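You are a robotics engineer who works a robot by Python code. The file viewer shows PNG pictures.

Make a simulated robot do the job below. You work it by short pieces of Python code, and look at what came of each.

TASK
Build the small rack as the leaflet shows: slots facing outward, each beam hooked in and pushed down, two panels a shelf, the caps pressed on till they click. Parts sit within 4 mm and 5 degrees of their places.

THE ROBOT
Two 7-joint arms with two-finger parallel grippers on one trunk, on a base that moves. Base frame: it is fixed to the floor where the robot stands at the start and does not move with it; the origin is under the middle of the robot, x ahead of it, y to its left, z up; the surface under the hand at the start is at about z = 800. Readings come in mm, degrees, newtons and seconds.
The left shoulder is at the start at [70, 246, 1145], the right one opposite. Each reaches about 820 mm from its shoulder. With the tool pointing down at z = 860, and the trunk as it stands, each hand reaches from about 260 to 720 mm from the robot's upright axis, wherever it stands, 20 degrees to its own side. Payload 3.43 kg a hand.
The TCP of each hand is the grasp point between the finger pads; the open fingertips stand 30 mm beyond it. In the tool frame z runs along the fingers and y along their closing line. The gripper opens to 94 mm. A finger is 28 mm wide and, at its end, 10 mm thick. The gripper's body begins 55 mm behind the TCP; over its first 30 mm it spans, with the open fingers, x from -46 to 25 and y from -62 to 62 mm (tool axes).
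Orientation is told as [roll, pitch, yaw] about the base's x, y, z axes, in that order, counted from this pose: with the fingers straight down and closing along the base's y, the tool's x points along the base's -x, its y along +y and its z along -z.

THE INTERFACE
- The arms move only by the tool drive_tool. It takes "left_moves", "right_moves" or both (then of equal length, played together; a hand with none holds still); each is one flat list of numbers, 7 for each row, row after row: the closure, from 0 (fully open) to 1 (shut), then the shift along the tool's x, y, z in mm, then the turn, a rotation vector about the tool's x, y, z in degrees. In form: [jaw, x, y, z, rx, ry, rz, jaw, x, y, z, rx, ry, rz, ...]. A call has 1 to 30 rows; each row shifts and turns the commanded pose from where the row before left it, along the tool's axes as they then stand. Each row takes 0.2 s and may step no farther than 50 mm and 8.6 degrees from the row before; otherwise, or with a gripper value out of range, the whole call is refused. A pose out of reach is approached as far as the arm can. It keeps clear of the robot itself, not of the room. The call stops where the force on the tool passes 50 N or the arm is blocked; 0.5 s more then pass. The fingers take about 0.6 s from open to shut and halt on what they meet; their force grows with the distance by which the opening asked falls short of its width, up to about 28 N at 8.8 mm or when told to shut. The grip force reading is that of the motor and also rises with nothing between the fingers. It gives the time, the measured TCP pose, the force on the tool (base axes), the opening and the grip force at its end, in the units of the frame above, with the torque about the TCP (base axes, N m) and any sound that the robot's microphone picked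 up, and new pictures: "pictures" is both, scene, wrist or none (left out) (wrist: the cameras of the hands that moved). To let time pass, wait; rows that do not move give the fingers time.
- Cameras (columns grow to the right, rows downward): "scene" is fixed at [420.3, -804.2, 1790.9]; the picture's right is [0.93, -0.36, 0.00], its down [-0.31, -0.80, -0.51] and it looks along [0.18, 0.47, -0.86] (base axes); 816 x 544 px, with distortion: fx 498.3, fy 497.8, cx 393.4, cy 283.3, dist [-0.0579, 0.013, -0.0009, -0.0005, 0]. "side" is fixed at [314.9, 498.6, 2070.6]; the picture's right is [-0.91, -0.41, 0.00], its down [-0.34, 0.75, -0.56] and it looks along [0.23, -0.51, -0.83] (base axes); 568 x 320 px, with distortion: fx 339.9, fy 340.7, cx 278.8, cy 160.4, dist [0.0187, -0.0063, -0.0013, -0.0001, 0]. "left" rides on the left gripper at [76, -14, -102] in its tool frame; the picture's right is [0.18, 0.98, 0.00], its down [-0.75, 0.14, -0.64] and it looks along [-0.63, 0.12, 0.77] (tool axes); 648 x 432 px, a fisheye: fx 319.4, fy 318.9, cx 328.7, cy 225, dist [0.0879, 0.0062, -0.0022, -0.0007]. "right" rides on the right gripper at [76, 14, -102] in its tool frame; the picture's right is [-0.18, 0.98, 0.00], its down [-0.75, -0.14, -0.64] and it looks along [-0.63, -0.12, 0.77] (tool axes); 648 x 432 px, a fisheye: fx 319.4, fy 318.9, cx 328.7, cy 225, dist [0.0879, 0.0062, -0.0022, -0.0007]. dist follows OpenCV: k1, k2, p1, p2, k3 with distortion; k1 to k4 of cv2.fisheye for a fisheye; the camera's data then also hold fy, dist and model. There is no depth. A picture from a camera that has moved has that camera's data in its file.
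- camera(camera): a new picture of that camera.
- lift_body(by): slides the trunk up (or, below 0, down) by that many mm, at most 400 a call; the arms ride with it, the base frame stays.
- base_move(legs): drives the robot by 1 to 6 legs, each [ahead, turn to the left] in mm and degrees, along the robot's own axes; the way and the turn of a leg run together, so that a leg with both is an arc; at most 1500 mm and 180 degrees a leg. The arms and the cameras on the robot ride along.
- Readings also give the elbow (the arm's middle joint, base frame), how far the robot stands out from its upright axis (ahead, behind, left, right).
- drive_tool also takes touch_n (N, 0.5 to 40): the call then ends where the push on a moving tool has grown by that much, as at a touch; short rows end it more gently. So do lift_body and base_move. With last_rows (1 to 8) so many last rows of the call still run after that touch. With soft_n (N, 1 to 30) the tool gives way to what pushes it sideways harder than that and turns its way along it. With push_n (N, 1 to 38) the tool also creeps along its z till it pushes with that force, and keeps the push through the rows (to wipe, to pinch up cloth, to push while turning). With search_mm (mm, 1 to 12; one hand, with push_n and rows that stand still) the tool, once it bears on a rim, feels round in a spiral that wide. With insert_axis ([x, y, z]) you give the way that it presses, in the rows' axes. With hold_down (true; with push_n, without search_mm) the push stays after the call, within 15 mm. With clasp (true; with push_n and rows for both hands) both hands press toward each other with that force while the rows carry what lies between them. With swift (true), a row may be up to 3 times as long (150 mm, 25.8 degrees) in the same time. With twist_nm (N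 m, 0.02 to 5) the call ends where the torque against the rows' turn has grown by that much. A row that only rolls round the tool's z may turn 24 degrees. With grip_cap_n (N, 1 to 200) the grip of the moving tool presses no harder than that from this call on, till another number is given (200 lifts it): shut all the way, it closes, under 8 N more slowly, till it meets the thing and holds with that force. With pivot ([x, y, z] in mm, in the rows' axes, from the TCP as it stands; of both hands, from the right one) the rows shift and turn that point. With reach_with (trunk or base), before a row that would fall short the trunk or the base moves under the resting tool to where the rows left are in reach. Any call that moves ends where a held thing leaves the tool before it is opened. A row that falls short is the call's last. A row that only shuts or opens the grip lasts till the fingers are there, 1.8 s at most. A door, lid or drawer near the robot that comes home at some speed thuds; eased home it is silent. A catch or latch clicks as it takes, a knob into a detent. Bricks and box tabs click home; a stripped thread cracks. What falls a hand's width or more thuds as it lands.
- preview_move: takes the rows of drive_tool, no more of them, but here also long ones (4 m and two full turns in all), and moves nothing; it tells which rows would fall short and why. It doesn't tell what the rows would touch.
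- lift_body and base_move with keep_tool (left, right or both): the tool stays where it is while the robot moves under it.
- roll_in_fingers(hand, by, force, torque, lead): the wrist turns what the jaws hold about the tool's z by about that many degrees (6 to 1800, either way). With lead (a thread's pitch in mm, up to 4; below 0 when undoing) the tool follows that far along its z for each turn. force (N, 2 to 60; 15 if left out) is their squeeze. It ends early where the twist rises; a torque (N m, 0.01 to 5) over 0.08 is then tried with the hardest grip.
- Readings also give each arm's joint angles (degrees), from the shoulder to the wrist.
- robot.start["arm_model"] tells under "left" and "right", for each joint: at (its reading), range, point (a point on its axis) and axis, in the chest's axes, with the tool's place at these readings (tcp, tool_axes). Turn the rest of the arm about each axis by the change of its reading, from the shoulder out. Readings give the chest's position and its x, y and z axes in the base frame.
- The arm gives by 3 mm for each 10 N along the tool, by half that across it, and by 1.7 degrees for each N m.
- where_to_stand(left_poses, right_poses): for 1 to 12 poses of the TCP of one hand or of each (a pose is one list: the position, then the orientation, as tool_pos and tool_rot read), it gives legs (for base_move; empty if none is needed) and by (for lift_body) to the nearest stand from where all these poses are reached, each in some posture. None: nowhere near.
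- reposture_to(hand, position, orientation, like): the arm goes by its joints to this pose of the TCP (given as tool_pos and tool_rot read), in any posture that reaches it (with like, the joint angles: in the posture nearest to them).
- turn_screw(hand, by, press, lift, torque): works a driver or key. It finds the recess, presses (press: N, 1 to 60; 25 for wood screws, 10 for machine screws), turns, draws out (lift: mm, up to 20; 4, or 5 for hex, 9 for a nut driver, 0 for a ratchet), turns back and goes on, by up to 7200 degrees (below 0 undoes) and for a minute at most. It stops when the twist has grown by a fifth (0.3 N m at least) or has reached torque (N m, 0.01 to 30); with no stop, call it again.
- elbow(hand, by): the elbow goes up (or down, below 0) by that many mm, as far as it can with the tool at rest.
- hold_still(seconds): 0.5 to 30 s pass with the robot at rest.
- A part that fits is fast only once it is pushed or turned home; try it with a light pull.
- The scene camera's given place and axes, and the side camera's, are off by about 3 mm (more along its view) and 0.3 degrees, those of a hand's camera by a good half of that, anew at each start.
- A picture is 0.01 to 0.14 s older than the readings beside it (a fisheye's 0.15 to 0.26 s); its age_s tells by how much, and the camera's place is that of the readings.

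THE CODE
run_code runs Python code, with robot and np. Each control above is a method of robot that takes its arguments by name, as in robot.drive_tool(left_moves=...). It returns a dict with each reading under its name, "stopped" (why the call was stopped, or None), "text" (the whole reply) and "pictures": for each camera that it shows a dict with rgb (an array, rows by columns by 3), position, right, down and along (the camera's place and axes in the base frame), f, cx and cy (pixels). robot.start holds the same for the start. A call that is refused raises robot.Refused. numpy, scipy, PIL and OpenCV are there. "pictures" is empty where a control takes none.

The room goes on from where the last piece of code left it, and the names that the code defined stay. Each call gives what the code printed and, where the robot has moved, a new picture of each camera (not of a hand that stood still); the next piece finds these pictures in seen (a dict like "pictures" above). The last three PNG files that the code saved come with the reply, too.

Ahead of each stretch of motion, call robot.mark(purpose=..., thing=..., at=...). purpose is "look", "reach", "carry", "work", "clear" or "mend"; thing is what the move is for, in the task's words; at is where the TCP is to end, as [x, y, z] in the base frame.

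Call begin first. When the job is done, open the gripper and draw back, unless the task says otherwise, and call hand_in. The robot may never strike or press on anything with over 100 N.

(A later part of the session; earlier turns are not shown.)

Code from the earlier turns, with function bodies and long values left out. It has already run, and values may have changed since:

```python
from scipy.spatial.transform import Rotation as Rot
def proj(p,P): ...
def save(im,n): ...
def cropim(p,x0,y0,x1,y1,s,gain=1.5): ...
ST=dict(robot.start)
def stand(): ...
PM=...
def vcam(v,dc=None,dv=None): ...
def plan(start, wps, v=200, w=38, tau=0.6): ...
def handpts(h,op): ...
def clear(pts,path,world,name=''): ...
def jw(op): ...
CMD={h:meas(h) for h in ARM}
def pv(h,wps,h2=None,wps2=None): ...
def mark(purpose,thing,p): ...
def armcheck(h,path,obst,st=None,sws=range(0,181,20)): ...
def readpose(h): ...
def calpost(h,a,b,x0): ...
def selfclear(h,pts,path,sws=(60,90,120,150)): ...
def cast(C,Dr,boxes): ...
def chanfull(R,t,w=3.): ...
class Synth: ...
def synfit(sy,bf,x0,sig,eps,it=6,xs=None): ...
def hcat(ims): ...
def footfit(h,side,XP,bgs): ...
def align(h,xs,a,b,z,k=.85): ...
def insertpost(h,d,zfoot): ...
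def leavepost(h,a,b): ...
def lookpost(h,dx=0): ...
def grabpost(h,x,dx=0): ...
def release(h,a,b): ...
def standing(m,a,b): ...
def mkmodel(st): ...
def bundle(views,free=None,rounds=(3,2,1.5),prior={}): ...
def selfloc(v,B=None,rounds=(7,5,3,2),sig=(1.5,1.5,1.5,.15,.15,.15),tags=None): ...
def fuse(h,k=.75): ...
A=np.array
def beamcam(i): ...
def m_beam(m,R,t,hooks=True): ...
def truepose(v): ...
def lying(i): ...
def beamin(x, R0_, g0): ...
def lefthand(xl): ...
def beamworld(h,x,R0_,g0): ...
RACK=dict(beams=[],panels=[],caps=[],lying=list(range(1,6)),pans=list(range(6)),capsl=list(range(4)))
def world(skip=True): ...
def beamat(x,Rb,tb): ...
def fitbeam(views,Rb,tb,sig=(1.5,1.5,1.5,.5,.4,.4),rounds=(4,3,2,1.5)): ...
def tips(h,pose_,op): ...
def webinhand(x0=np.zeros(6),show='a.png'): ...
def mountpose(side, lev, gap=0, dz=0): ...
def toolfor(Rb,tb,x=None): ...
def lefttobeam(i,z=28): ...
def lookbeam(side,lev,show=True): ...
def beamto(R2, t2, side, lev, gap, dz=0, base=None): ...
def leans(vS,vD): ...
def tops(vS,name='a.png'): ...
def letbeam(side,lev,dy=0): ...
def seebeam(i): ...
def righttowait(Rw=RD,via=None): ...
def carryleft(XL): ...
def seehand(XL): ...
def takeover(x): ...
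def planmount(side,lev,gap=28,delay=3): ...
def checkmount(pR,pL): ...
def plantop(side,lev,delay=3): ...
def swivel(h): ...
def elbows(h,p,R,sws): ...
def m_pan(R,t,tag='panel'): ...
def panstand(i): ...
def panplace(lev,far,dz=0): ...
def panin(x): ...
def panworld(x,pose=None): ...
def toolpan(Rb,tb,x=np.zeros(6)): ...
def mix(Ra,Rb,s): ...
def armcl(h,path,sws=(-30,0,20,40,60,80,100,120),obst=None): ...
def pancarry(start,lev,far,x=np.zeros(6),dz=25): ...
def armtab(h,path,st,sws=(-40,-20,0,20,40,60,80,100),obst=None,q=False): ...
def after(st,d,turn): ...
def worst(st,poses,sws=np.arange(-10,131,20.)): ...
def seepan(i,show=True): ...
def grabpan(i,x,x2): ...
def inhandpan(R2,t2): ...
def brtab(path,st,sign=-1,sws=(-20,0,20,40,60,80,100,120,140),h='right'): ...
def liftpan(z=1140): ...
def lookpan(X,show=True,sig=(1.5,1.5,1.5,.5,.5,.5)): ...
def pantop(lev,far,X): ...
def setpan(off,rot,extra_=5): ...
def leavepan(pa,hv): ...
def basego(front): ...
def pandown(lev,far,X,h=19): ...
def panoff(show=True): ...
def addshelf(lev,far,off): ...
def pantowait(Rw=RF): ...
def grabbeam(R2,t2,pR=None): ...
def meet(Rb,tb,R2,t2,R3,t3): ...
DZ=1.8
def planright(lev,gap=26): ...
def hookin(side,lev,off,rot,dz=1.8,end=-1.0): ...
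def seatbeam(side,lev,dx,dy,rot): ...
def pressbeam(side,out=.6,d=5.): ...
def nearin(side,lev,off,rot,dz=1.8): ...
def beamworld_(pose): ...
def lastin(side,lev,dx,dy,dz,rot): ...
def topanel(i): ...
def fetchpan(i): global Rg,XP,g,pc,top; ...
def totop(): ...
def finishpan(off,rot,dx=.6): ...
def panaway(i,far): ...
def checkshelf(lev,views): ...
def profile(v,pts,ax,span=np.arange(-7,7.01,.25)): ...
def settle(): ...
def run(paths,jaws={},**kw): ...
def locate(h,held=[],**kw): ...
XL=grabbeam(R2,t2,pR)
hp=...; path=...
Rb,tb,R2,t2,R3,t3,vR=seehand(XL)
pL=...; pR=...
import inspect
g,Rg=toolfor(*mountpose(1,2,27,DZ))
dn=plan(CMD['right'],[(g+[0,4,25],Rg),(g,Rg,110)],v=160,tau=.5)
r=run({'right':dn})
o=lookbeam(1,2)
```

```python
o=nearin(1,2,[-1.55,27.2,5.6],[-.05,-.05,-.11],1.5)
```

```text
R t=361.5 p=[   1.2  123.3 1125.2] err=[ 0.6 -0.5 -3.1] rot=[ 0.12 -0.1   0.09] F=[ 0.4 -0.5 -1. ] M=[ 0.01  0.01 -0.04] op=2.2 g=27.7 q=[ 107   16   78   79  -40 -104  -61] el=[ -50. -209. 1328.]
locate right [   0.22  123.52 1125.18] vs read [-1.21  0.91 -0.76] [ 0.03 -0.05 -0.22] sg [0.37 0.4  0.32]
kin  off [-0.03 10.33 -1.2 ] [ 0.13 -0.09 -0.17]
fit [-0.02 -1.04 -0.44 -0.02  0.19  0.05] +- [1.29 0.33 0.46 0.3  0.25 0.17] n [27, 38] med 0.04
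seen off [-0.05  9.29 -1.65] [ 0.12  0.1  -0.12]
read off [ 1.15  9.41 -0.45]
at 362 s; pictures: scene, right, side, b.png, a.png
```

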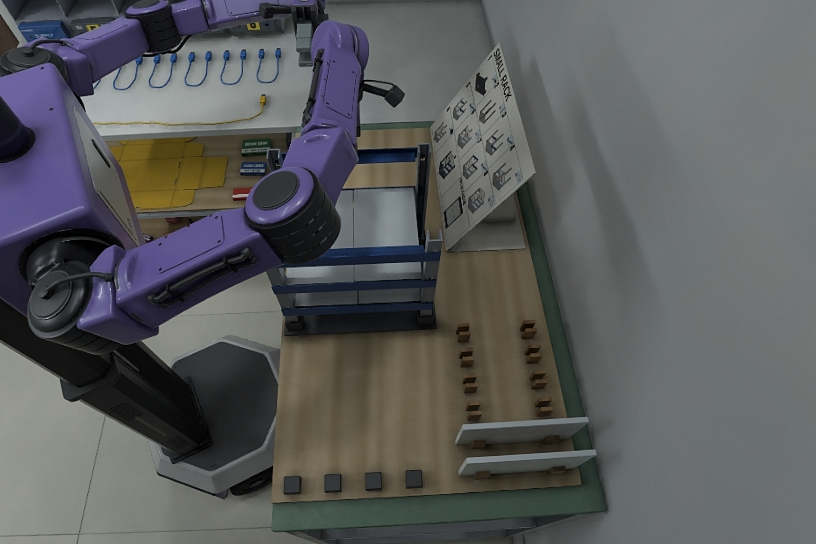

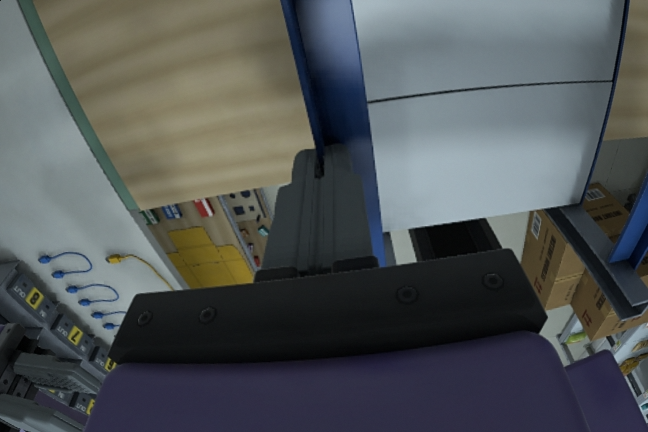

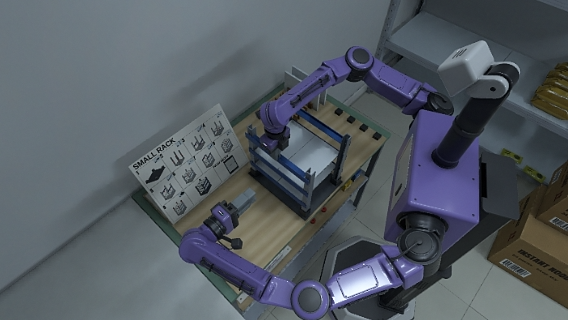

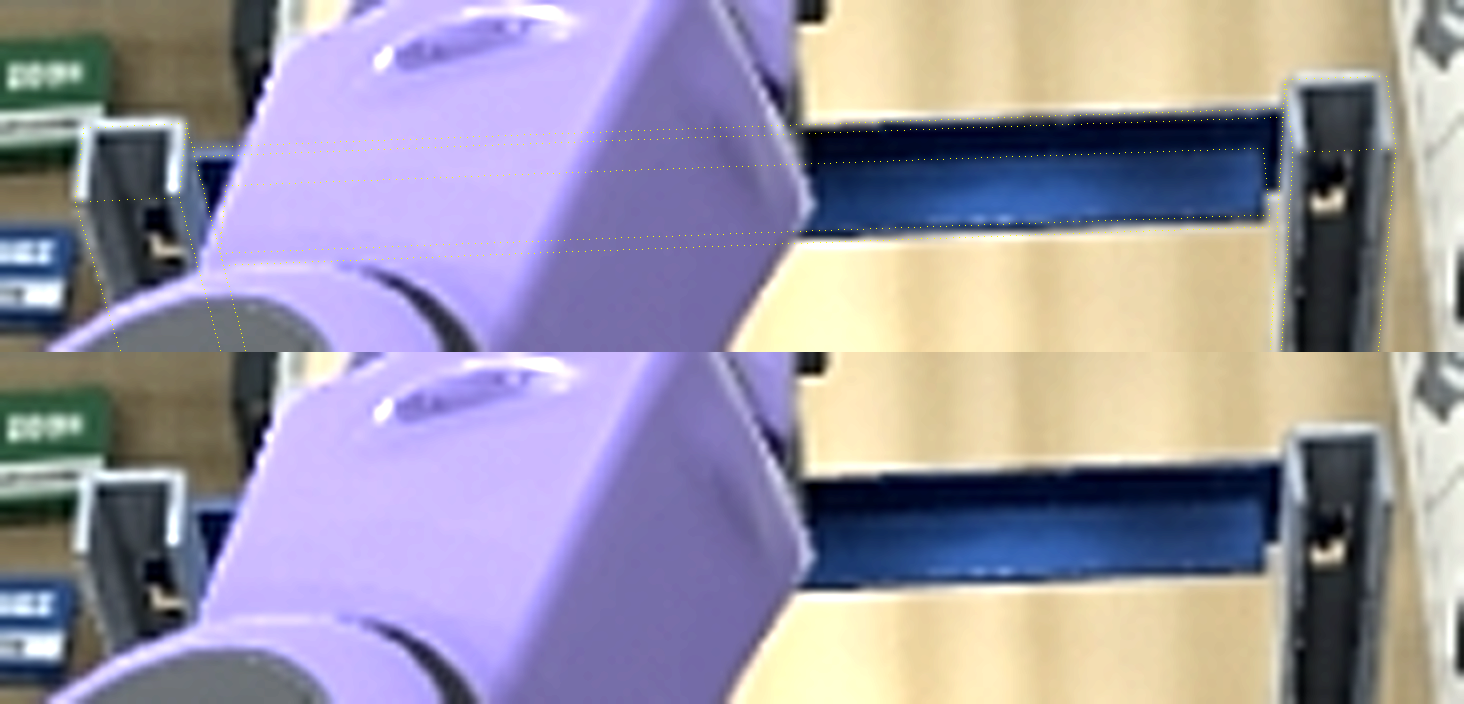

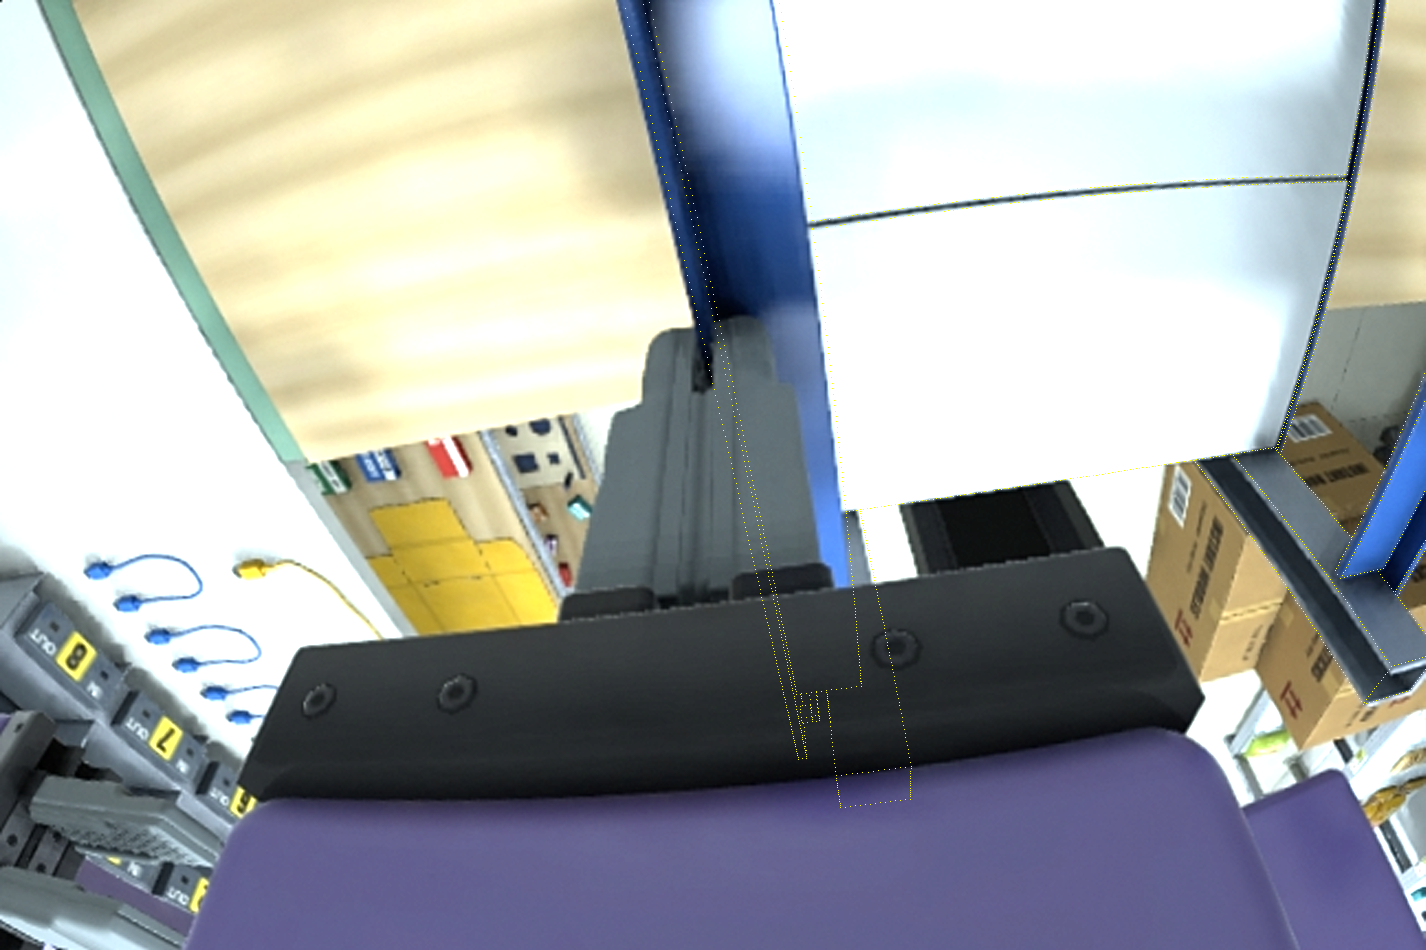

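```python
p,R=CMD['right'];R1=Rot.from_rotvec([-.1,0,.13],degrees=True).as_matrix()@R
r=run({'right':[(p+[0,-.3,1.4],R1),(p+[-.1,-1,2.4],R1),(p+[-.1,-1,2.4],R1)]})
o=lookbeam(1,2);print('read off',beamworld_(readpose('right'))-mountpose(1,2)[1])
vS=o[3];uv=proj(vcam(vS),A([[140,112,1085],[-140,112,1085]]));print(uv)
B=m_beam(PM,o[0],o[1])
save(hcat([cropim(vS['p'],int(u)-12,int(v)-14,int(u)+12,int(v)+14,28,2.2) for u,v in uv]),'c.png')
```

```text
R t=362.3 p=[   2.1  121.8 1127.9] err=[ 2.  -0.7  0.3] rot=[ 0.07 -0.01  0.13] F=[ 0.1 -0.4 -1. ] M=[-0.   -0.02  0.01] op=2.2 g=28.2 q=[ 107   16   78   79  -39 -105  -61] el=[ -49. -210. 1330.]
locate right [   0.79  122.82 1127.43] vs read [-1.45  0.44 -0.85] [ 0.04 -0.04 -0.17] sg [0.37 0.4  0.33]
kin  off [0.57 9.6  1.04] [ 0.09 -0.14 -0.1 ]
fit [ 0.19 -1.05 -0.33 -0.02  0.14  0.06] +- [1.3  0.33 0.46 0.3  0.25 0.17] n [27, 39] med 0.03
seen off [0.75 8.56 0.72] [ 0.07 -0.   -0.05]
read off [1.99 9.14 1.9 ]
[[421.96 157.83]
 [277.12 163.88]]
at 362 s; pictures: scene, side, b.png, a.png, c.png
```

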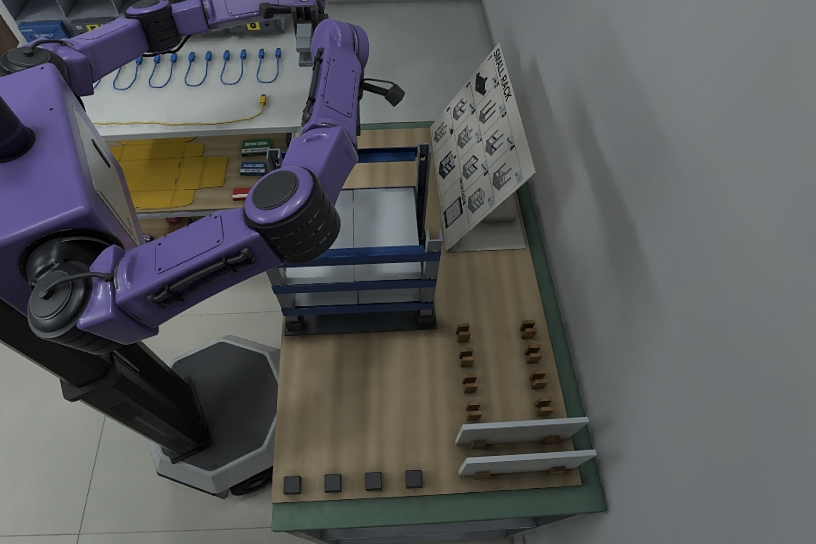

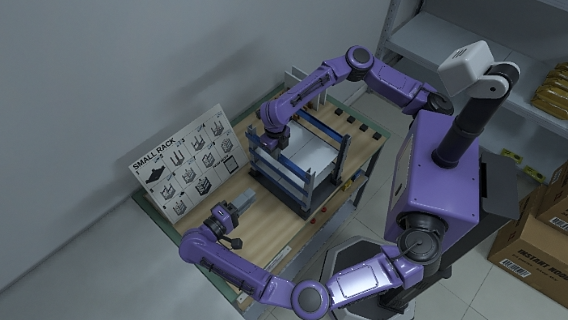

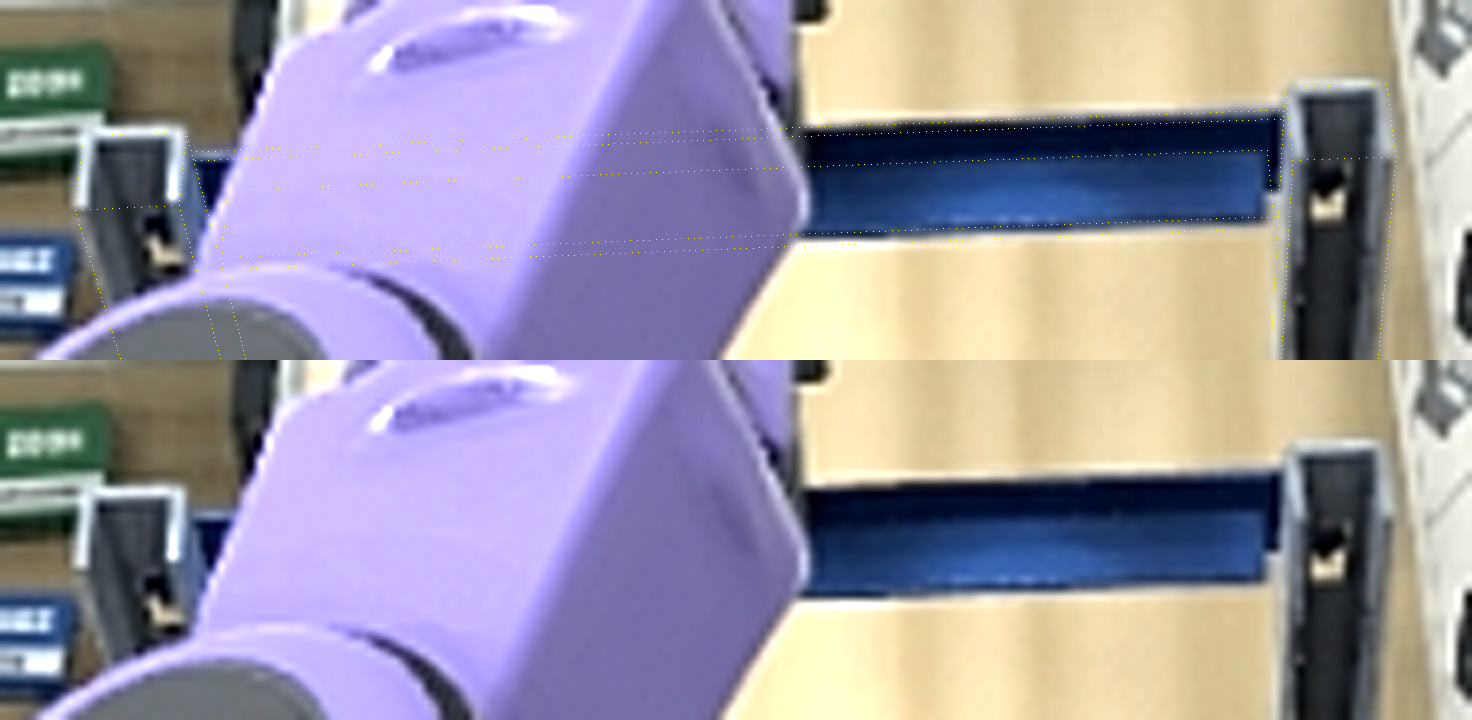

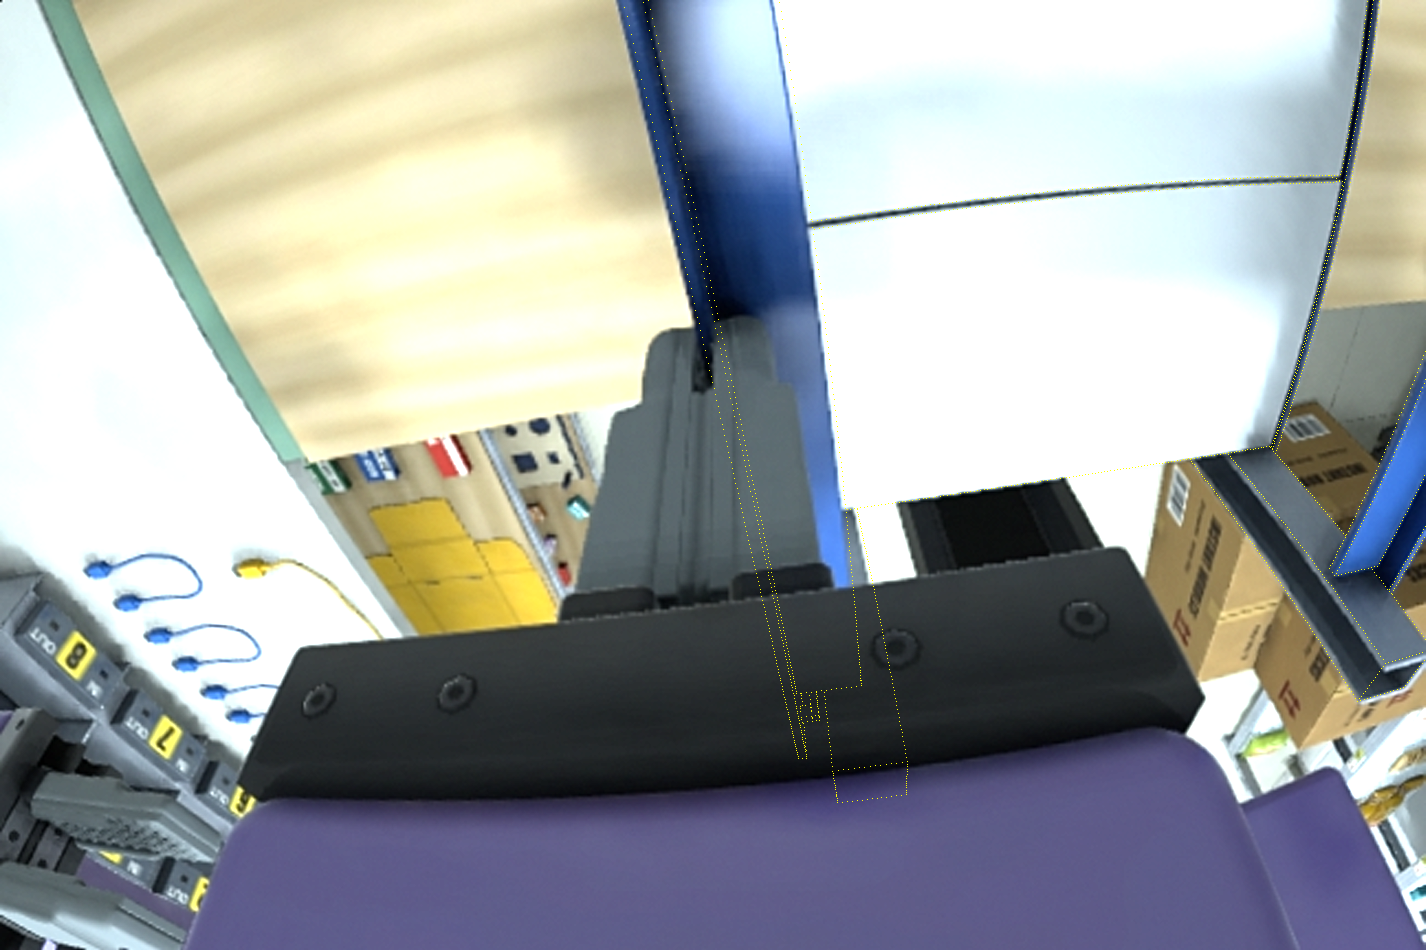

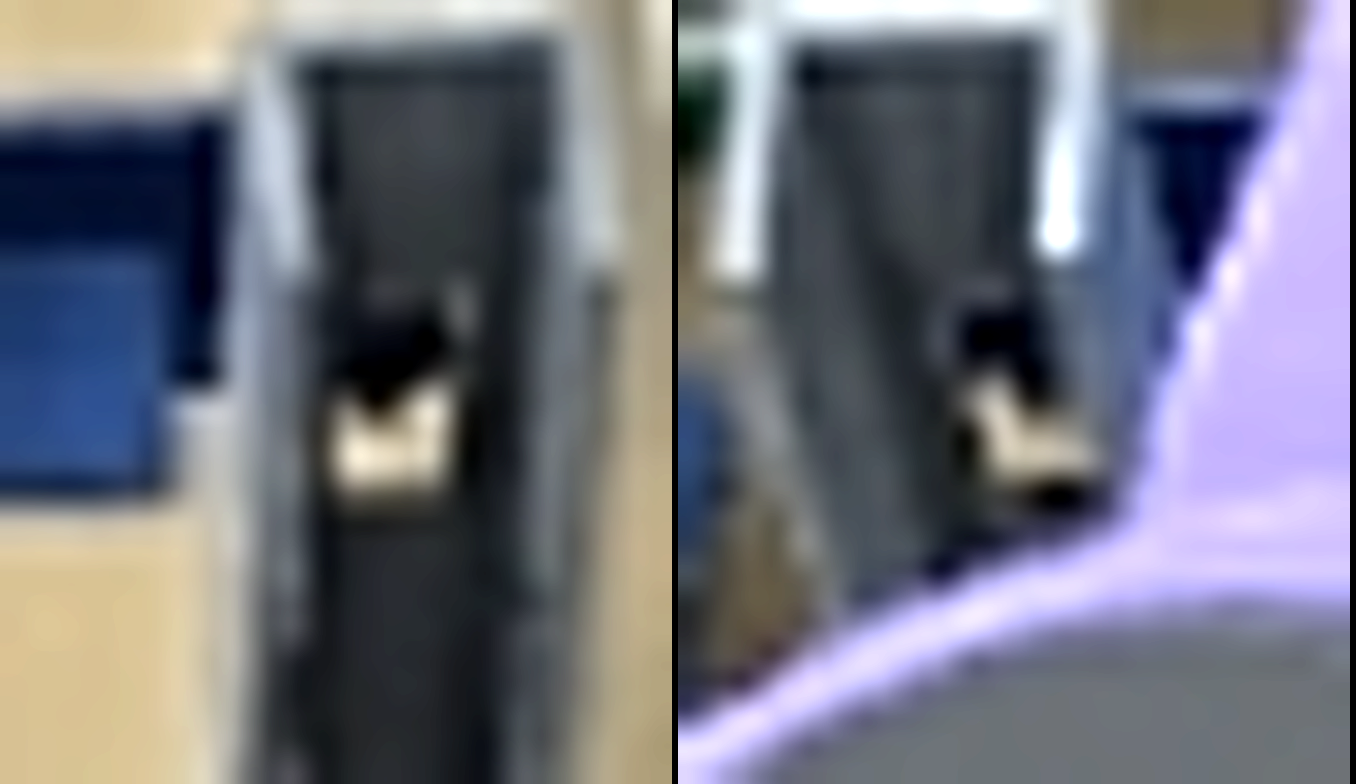

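```python
o=lastin(1,2,-.2,-10.6,.3,[-.05,.05,.05]);print('read off',beamworld_(readpose('right'))-mountpose(1,2)[1])
vS=o[3];save(hcat([cropim(vS['p'],int(u)-12,int(v)-14,int(u)+12,int(v)+14,28,2.2) for u,v in uv]),'c.png')
```

```text
R t=364.1 p=[  -0.7  111.5 1129.9] err=[-1.2 -0.7  2.2] rot=[-0.44  0.09  0.14] F=[-0.4  0.7 -2.2] M=[0.06 0.   0.03] op=2.2 g=27.8 q=[ 107   18   79   82  -40 -106  -60] el=[ -50. -220. 1326.]
locate right [  -0.6   112.48 1128.83] vs read [-0.03  0.24 -1.31] [-0.05 -0.11 -0.12] sg [0.35 0.4  0.29]
kin  off [-0.83 -1.06  2.43] [-0.44 -0.13 -0.05]
fit [ 0.13 -1.45 -0.48 -0.01  0.2   0.04] +- [1.07 0.32 0.45 0.3  0.25 0.17] n [27, 39] med 0.06
seen off [-0.7  -2.51  1.95] [-0.45  0.08 -0.  ]
read off [-0.88 -1.27  3.74]
at 364 s; pictures: scene, right, side, b.png, a.png, c.png
```

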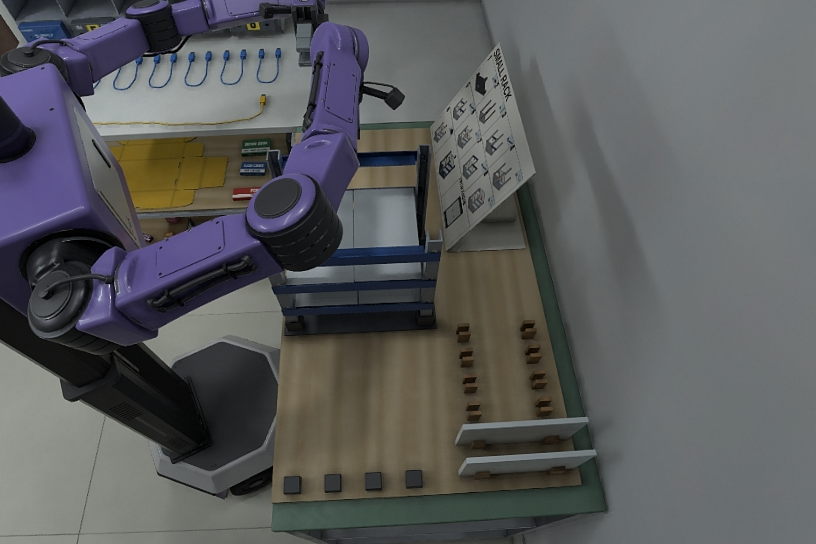

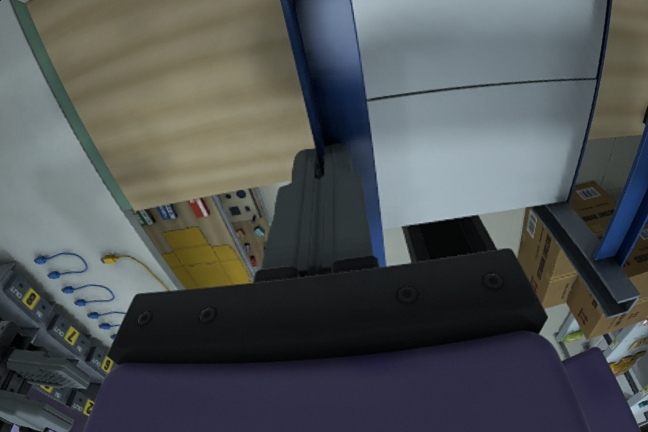

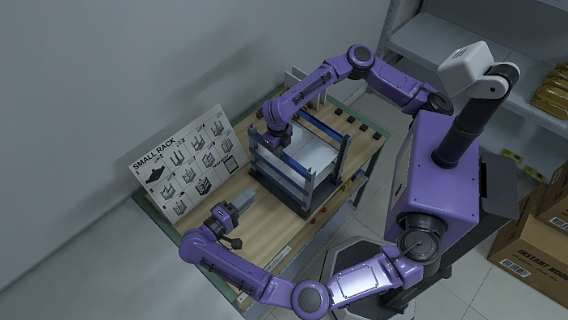

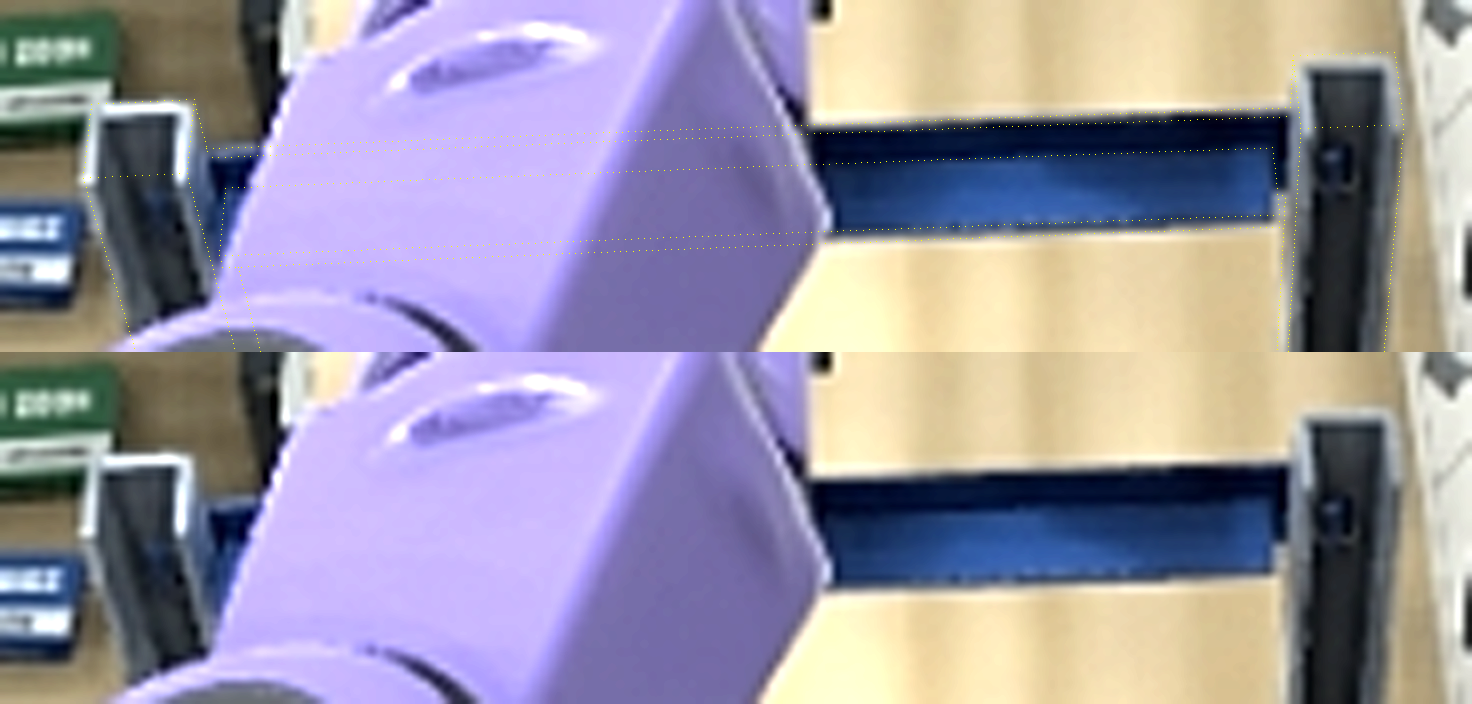

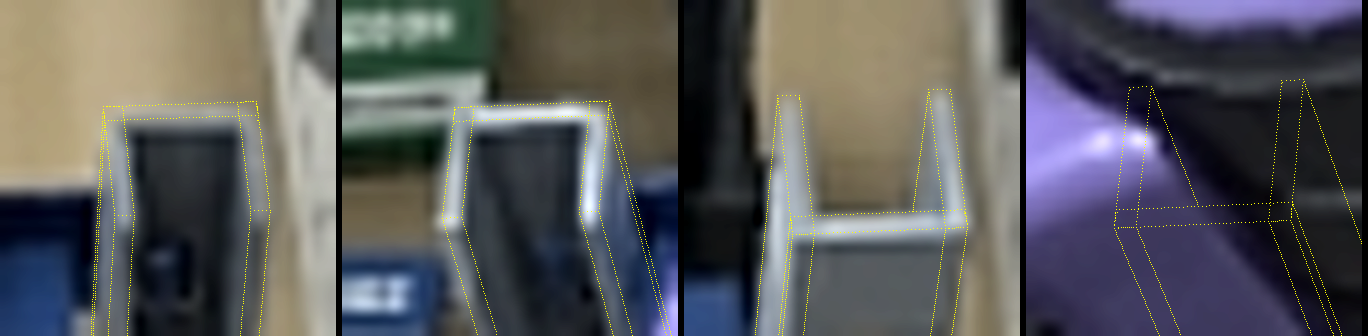

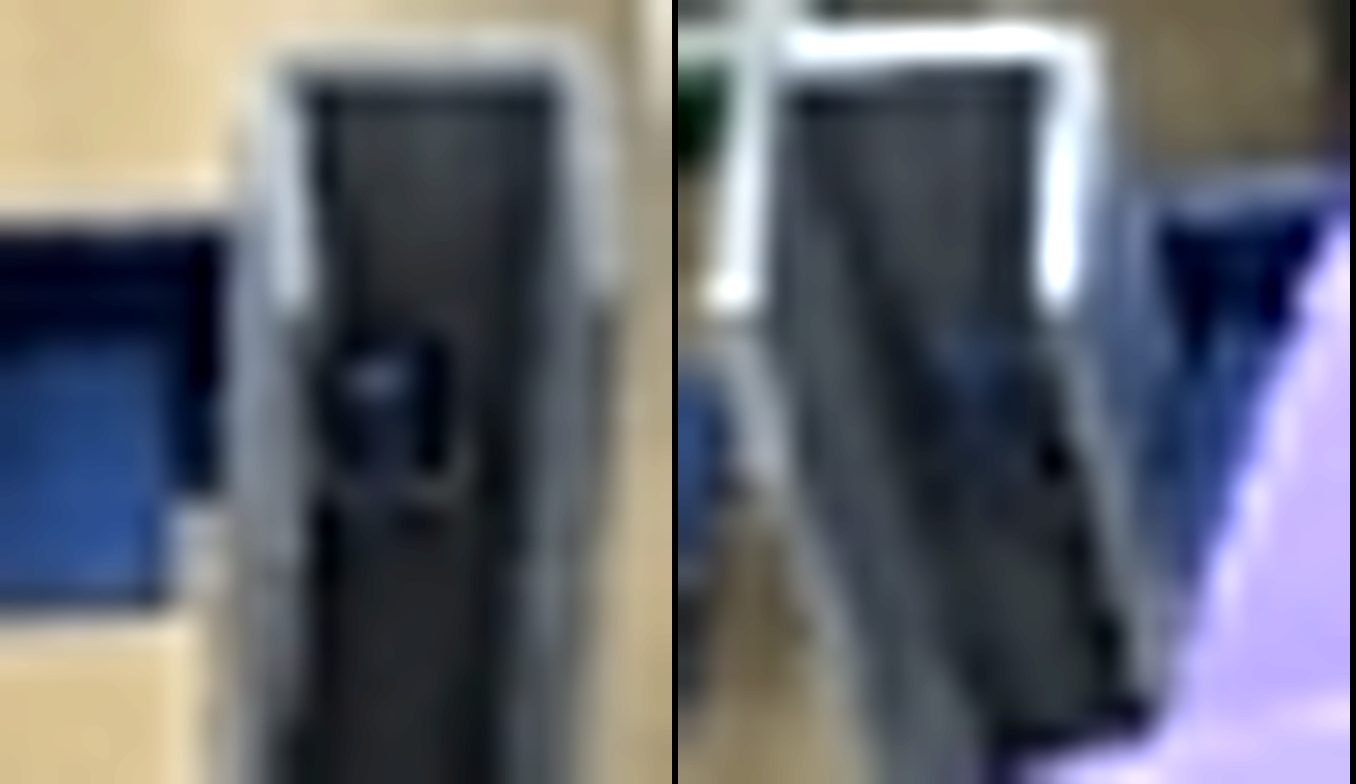

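```python
o=seatbeam(1,2,.6,-.1,[.35,0,0]);print('read off',beamworld_(readpose('right'))-mountpose(1,2)[1])
```

```text
R t=366.5 p=[   2.4  112.  1114.9] err=[ 2.4 -0.4  0. ] rot=[-0.01  0.03  0.04] F=[0.6 0.8 0.3] M=[0.06 0.01 0.01] op=2.2 g=28.4 q=[ 106   18   78   82  -42 -104  -61] el=[ -48. -220. 1323.]
   >> stopped in row 10 (right hand): the force on the tool changed by as much as was asked; the commanded pose now lies on the row's line, as far along as the tool got
sank 14.20228483443293
locate right [   0.98  112.1  1115.82] vs read [-1.31  0.33 -0.12] [ 0.02  0.01 -0.13] sg [0.36 0.39 0.32]
kin  off [  0.73  -1.15 -10.57] [ 0.05 -0.09 -0.13]
fit [ 0.11 -0.77 -0.35  0.02  0.04  0.07] +- [1.29 0.33 0.47 0.3  0.25 0.17] n [27, 38] med 0.05
seen off [  0.84  -1.91 -10.92] [ 0.07 -0.04 -0.07]
read off [  2.04  -1.48 -10.45]
at 367 s; pictures: scene, right, side, b.png, a.png
```

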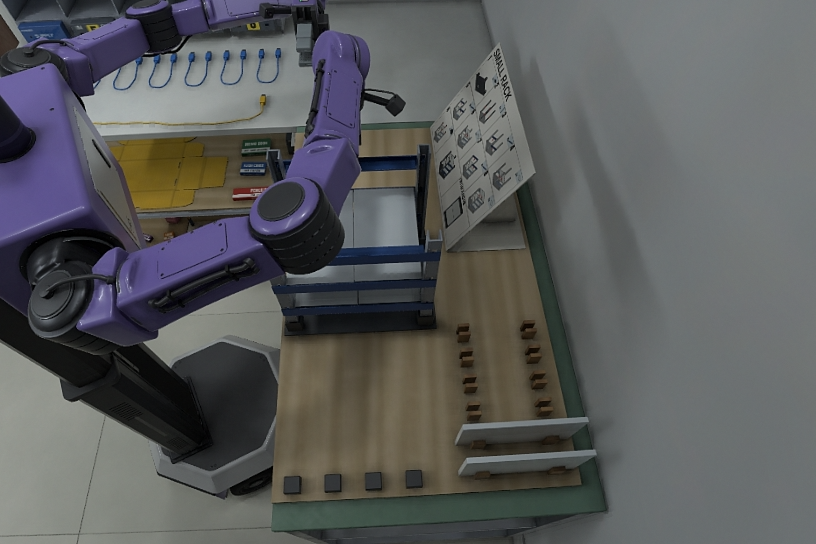

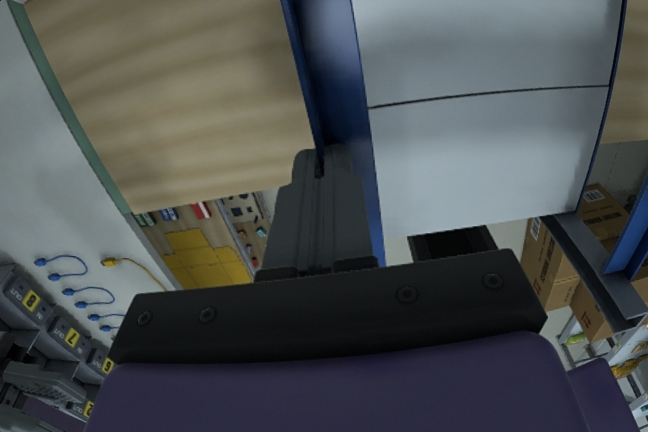

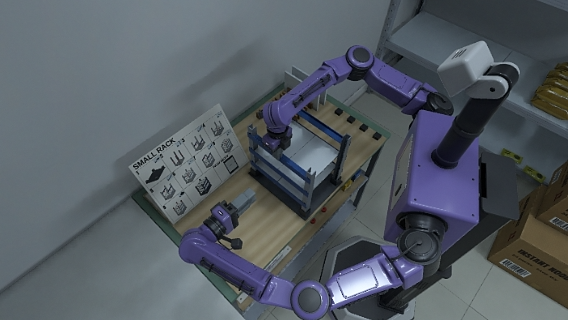

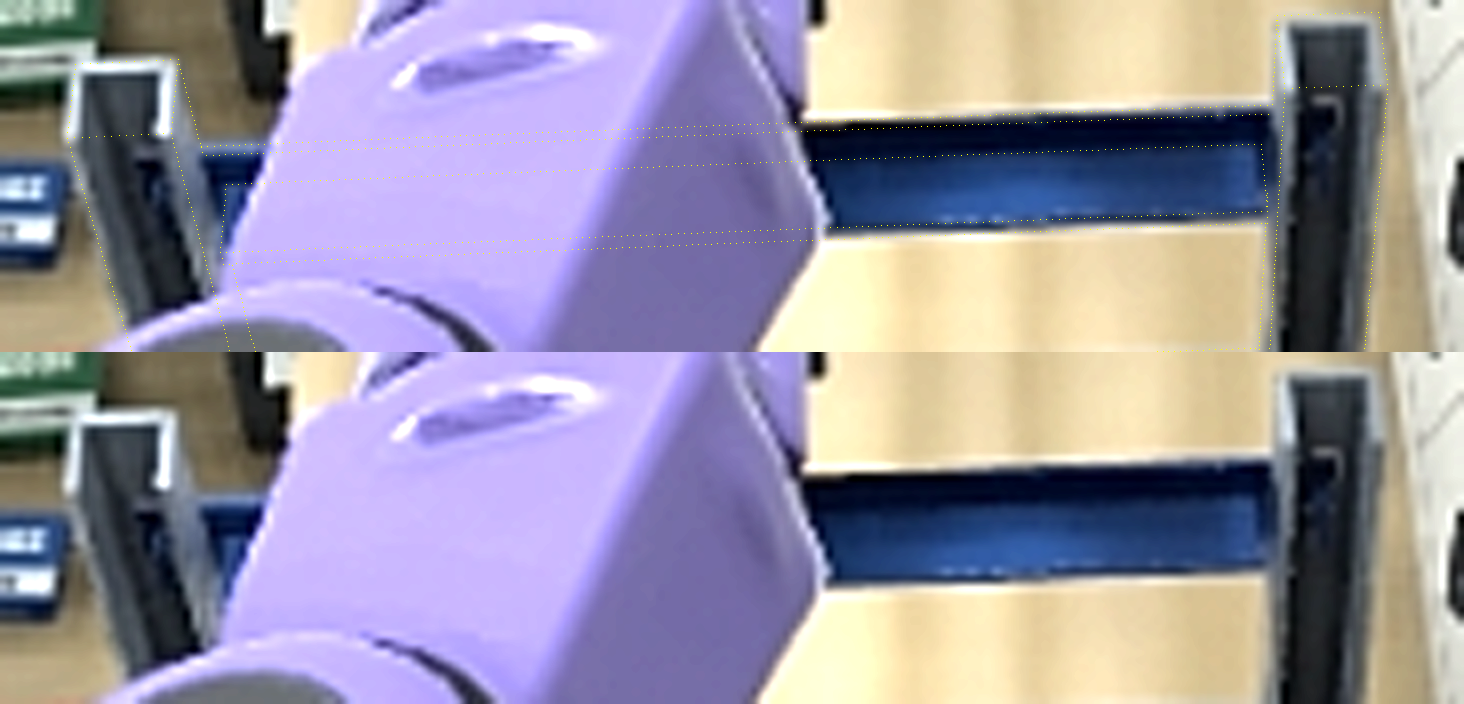

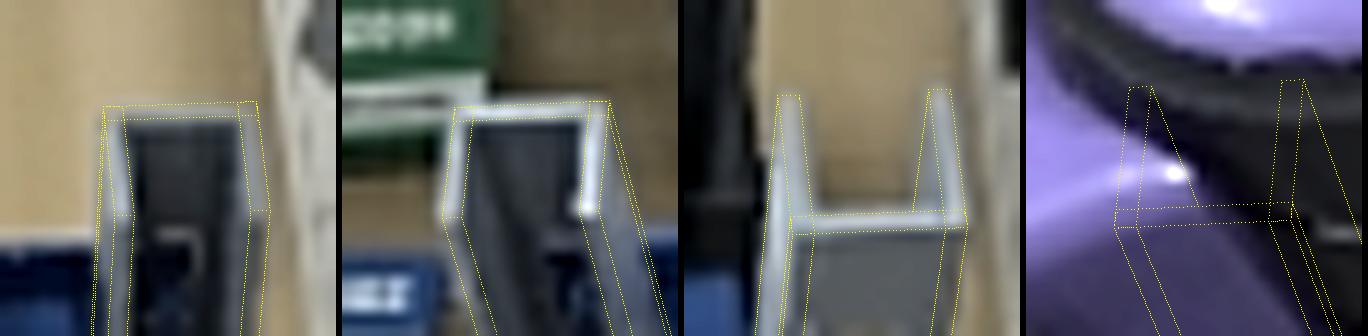

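```python
pressbeam(1,.8,5.)
letbeam(1,2,0)
print(RACK['pans'],len(RACK['beams']))
path=topanel(4);print(len(path),[np.round(p[0]) for p in path[::2]])
clear(handpts('right',20),path,world(),'hand');pv('right',path[2::3]+[path[-1]])
g,Rg=toolpan(*panstand(4));pv('right',[(g+[0,0,45],Rg),(g,Rg)]);g,Rg=toolpan(*panstand(5));pv('right',[(g+[0,0,45],Rg),(g,Rg)])
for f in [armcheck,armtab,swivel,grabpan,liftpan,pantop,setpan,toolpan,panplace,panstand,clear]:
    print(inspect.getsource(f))
```

```text
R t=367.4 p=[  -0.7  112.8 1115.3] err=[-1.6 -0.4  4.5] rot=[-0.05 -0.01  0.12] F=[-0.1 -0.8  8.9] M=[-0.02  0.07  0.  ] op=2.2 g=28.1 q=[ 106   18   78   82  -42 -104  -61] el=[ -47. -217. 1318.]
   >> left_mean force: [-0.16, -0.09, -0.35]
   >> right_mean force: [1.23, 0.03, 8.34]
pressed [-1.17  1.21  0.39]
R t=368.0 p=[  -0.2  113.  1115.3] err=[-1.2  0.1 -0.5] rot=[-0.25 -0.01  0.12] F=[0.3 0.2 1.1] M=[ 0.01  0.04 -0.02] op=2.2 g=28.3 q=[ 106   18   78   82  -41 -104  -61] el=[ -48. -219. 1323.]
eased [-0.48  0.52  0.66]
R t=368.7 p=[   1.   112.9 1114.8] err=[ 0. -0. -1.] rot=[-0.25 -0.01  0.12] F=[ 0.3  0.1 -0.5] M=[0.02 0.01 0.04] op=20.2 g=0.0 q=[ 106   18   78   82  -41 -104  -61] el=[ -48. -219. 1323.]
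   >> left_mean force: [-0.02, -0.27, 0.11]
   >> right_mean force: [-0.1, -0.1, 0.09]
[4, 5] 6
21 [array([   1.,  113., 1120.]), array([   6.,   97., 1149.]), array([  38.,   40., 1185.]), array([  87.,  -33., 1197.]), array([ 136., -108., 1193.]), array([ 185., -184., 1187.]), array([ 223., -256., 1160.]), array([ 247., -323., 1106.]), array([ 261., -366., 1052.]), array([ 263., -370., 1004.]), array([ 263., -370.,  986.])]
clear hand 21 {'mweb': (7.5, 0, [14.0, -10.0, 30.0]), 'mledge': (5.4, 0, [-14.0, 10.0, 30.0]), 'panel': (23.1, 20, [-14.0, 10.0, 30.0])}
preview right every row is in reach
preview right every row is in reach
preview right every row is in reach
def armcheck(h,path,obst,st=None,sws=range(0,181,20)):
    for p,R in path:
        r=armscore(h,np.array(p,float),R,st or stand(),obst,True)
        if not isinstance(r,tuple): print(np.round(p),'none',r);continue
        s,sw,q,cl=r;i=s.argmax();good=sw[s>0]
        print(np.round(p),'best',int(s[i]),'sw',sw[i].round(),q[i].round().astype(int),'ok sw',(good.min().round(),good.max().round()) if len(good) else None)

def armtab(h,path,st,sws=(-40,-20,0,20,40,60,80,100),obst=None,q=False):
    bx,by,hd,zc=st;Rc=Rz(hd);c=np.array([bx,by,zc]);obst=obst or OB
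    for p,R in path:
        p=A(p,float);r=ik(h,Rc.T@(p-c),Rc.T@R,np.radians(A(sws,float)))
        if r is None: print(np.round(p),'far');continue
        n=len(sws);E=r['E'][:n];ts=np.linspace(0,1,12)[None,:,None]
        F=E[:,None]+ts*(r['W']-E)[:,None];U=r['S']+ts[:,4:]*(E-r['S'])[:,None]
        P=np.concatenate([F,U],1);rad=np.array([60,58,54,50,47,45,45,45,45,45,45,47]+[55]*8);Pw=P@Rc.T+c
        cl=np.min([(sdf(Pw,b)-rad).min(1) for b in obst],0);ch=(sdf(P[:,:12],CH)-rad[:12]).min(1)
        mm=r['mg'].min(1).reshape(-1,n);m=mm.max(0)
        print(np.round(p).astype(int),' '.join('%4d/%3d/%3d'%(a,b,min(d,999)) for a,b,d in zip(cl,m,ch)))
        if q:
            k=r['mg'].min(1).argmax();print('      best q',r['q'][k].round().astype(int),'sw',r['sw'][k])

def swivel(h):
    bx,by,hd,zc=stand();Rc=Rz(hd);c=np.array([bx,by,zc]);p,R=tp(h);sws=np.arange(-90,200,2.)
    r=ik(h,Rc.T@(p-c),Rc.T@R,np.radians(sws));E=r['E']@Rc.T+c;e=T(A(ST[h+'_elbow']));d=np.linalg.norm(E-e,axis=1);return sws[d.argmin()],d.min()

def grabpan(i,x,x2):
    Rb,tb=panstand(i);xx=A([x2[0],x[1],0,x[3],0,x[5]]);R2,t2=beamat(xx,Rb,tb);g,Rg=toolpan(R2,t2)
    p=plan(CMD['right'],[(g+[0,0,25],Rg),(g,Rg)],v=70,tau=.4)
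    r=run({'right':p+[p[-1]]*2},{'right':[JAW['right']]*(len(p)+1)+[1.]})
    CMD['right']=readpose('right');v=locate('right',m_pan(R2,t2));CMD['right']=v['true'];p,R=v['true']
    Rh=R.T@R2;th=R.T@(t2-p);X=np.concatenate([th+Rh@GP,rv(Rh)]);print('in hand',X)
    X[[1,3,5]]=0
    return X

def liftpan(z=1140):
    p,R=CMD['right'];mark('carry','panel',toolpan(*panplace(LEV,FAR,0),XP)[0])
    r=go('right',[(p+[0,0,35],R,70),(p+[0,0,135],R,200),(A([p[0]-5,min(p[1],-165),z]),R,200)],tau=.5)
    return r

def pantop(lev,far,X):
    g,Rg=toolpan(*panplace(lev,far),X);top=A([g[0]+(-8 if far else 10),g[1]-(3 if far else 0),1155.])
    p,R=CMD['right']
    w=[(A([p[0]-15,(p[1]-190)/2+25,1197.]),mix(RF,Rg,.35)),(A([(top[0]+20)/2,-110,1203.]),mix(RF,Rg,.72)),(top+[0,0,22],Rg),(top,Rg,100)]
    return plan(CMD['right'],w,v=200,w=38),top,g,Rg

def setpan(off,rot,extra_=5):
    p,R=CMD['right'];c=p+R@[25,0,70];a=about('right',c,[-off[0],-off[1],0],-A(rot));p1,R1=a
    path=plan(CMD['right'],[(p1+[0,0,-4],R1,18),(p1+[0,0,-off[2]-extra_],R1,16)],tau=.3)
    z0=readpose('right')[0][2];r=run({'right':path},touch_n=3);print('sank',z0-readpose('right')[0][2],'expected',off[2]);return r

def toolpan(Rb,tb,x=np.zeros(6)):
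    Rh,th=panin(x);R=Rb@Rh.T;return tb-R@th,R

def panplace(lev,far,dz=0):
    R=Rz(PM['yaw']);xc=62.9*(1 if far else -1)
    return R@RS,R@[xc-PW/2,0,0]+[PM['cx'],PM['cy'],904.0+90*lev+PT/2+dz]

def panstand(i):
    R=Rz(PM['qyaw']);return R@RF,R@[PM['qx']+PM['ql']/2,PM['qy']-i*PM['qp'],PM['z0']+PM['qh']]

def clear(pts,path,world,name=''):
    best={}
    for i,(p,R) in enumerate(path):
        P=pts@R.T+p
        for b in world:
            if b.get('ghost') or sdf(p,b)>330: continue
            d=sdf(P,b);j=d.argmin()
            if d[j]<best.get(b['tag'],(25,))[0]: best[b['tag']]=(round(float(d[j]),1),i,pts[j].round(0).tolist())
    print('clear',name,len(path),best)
at 369 s; pictures: scene, right, side
```

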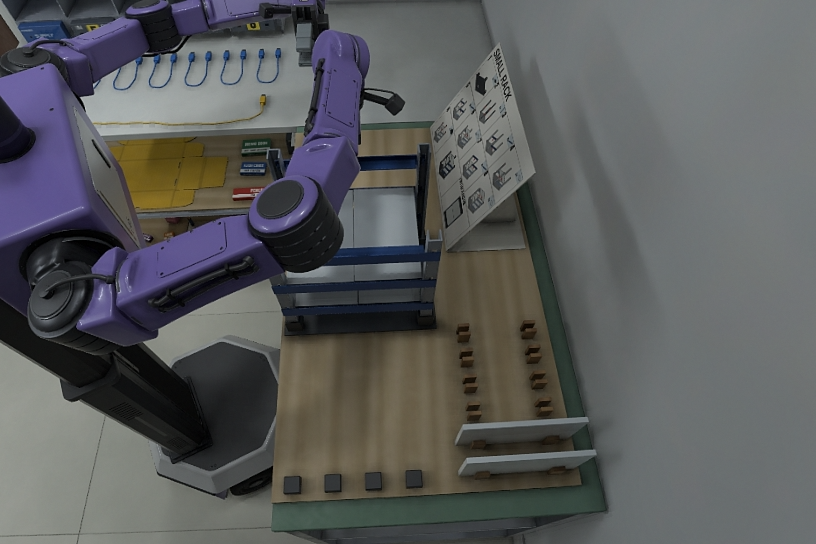

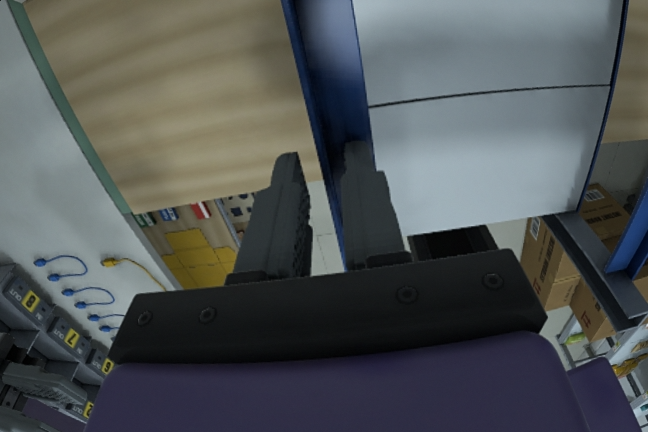

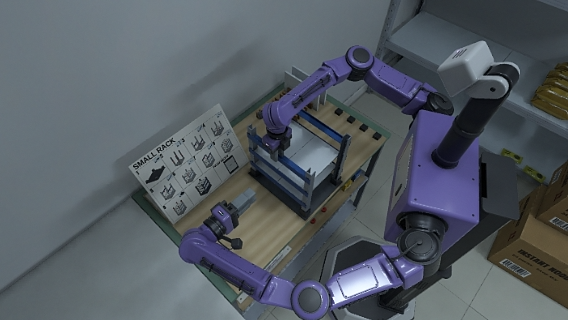

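```python
g,Rg=toolpan(*panstand(4));mark('reach','panel',g)
r=run({'right':path},{'right':[jw(20)]*4+[jw(32)]})
settle()
x,x2,R2,t2=seepan(4);print(x,x2,CMD['right'][0]-g,swivel('right'),stand())
```

```text
R t=373.7 p=[ 265.4 -366.1  983.2] err=[ 2.6  4.3 -2.6] rot=[0.1  0.1  0.43] F=[ 0.3 -0.1 -0.1] M=[-0.01 -0.03  0.  ] op=32.3 g=0.1 q=[  85   57   82   44  -54  -96 -140] el=[ -62. -407. 1227.]
locate right [ 265.27 -367.95  982.92] vs read [-0.26 -0.95 -0.85] [-0.07 -0.01  0.  ] sg [0.3  0.49 0.37]
fit [-0.    0.53 -0.24 -0.05 -0.    0.14] +- [2.   0.07 0.3  0.07 0.05 0.08] n [315] med 0.11
fit [ 0.61 -0.1   0.    0.06 -0.    0.14] +- [1.11 0.62 0.1  0.26 0.05 0.25] n [38] med 0.07
[-0.    0.53 -0.24 -0.05 -0.    0.14] [ 0.61 -0.1   0.    0.06 -0.    0.14] [ 2.47  2.4  42.1 ] (np.float64(98.0), np.float64(1.3485538301184046)) (np.float64(-489.2969430041046), np.float64(-83.1222742535706), np.float64(24.82313649138811), np.float64(1248.4))
at 374 s; pictures: scene, right, side, a.png
```

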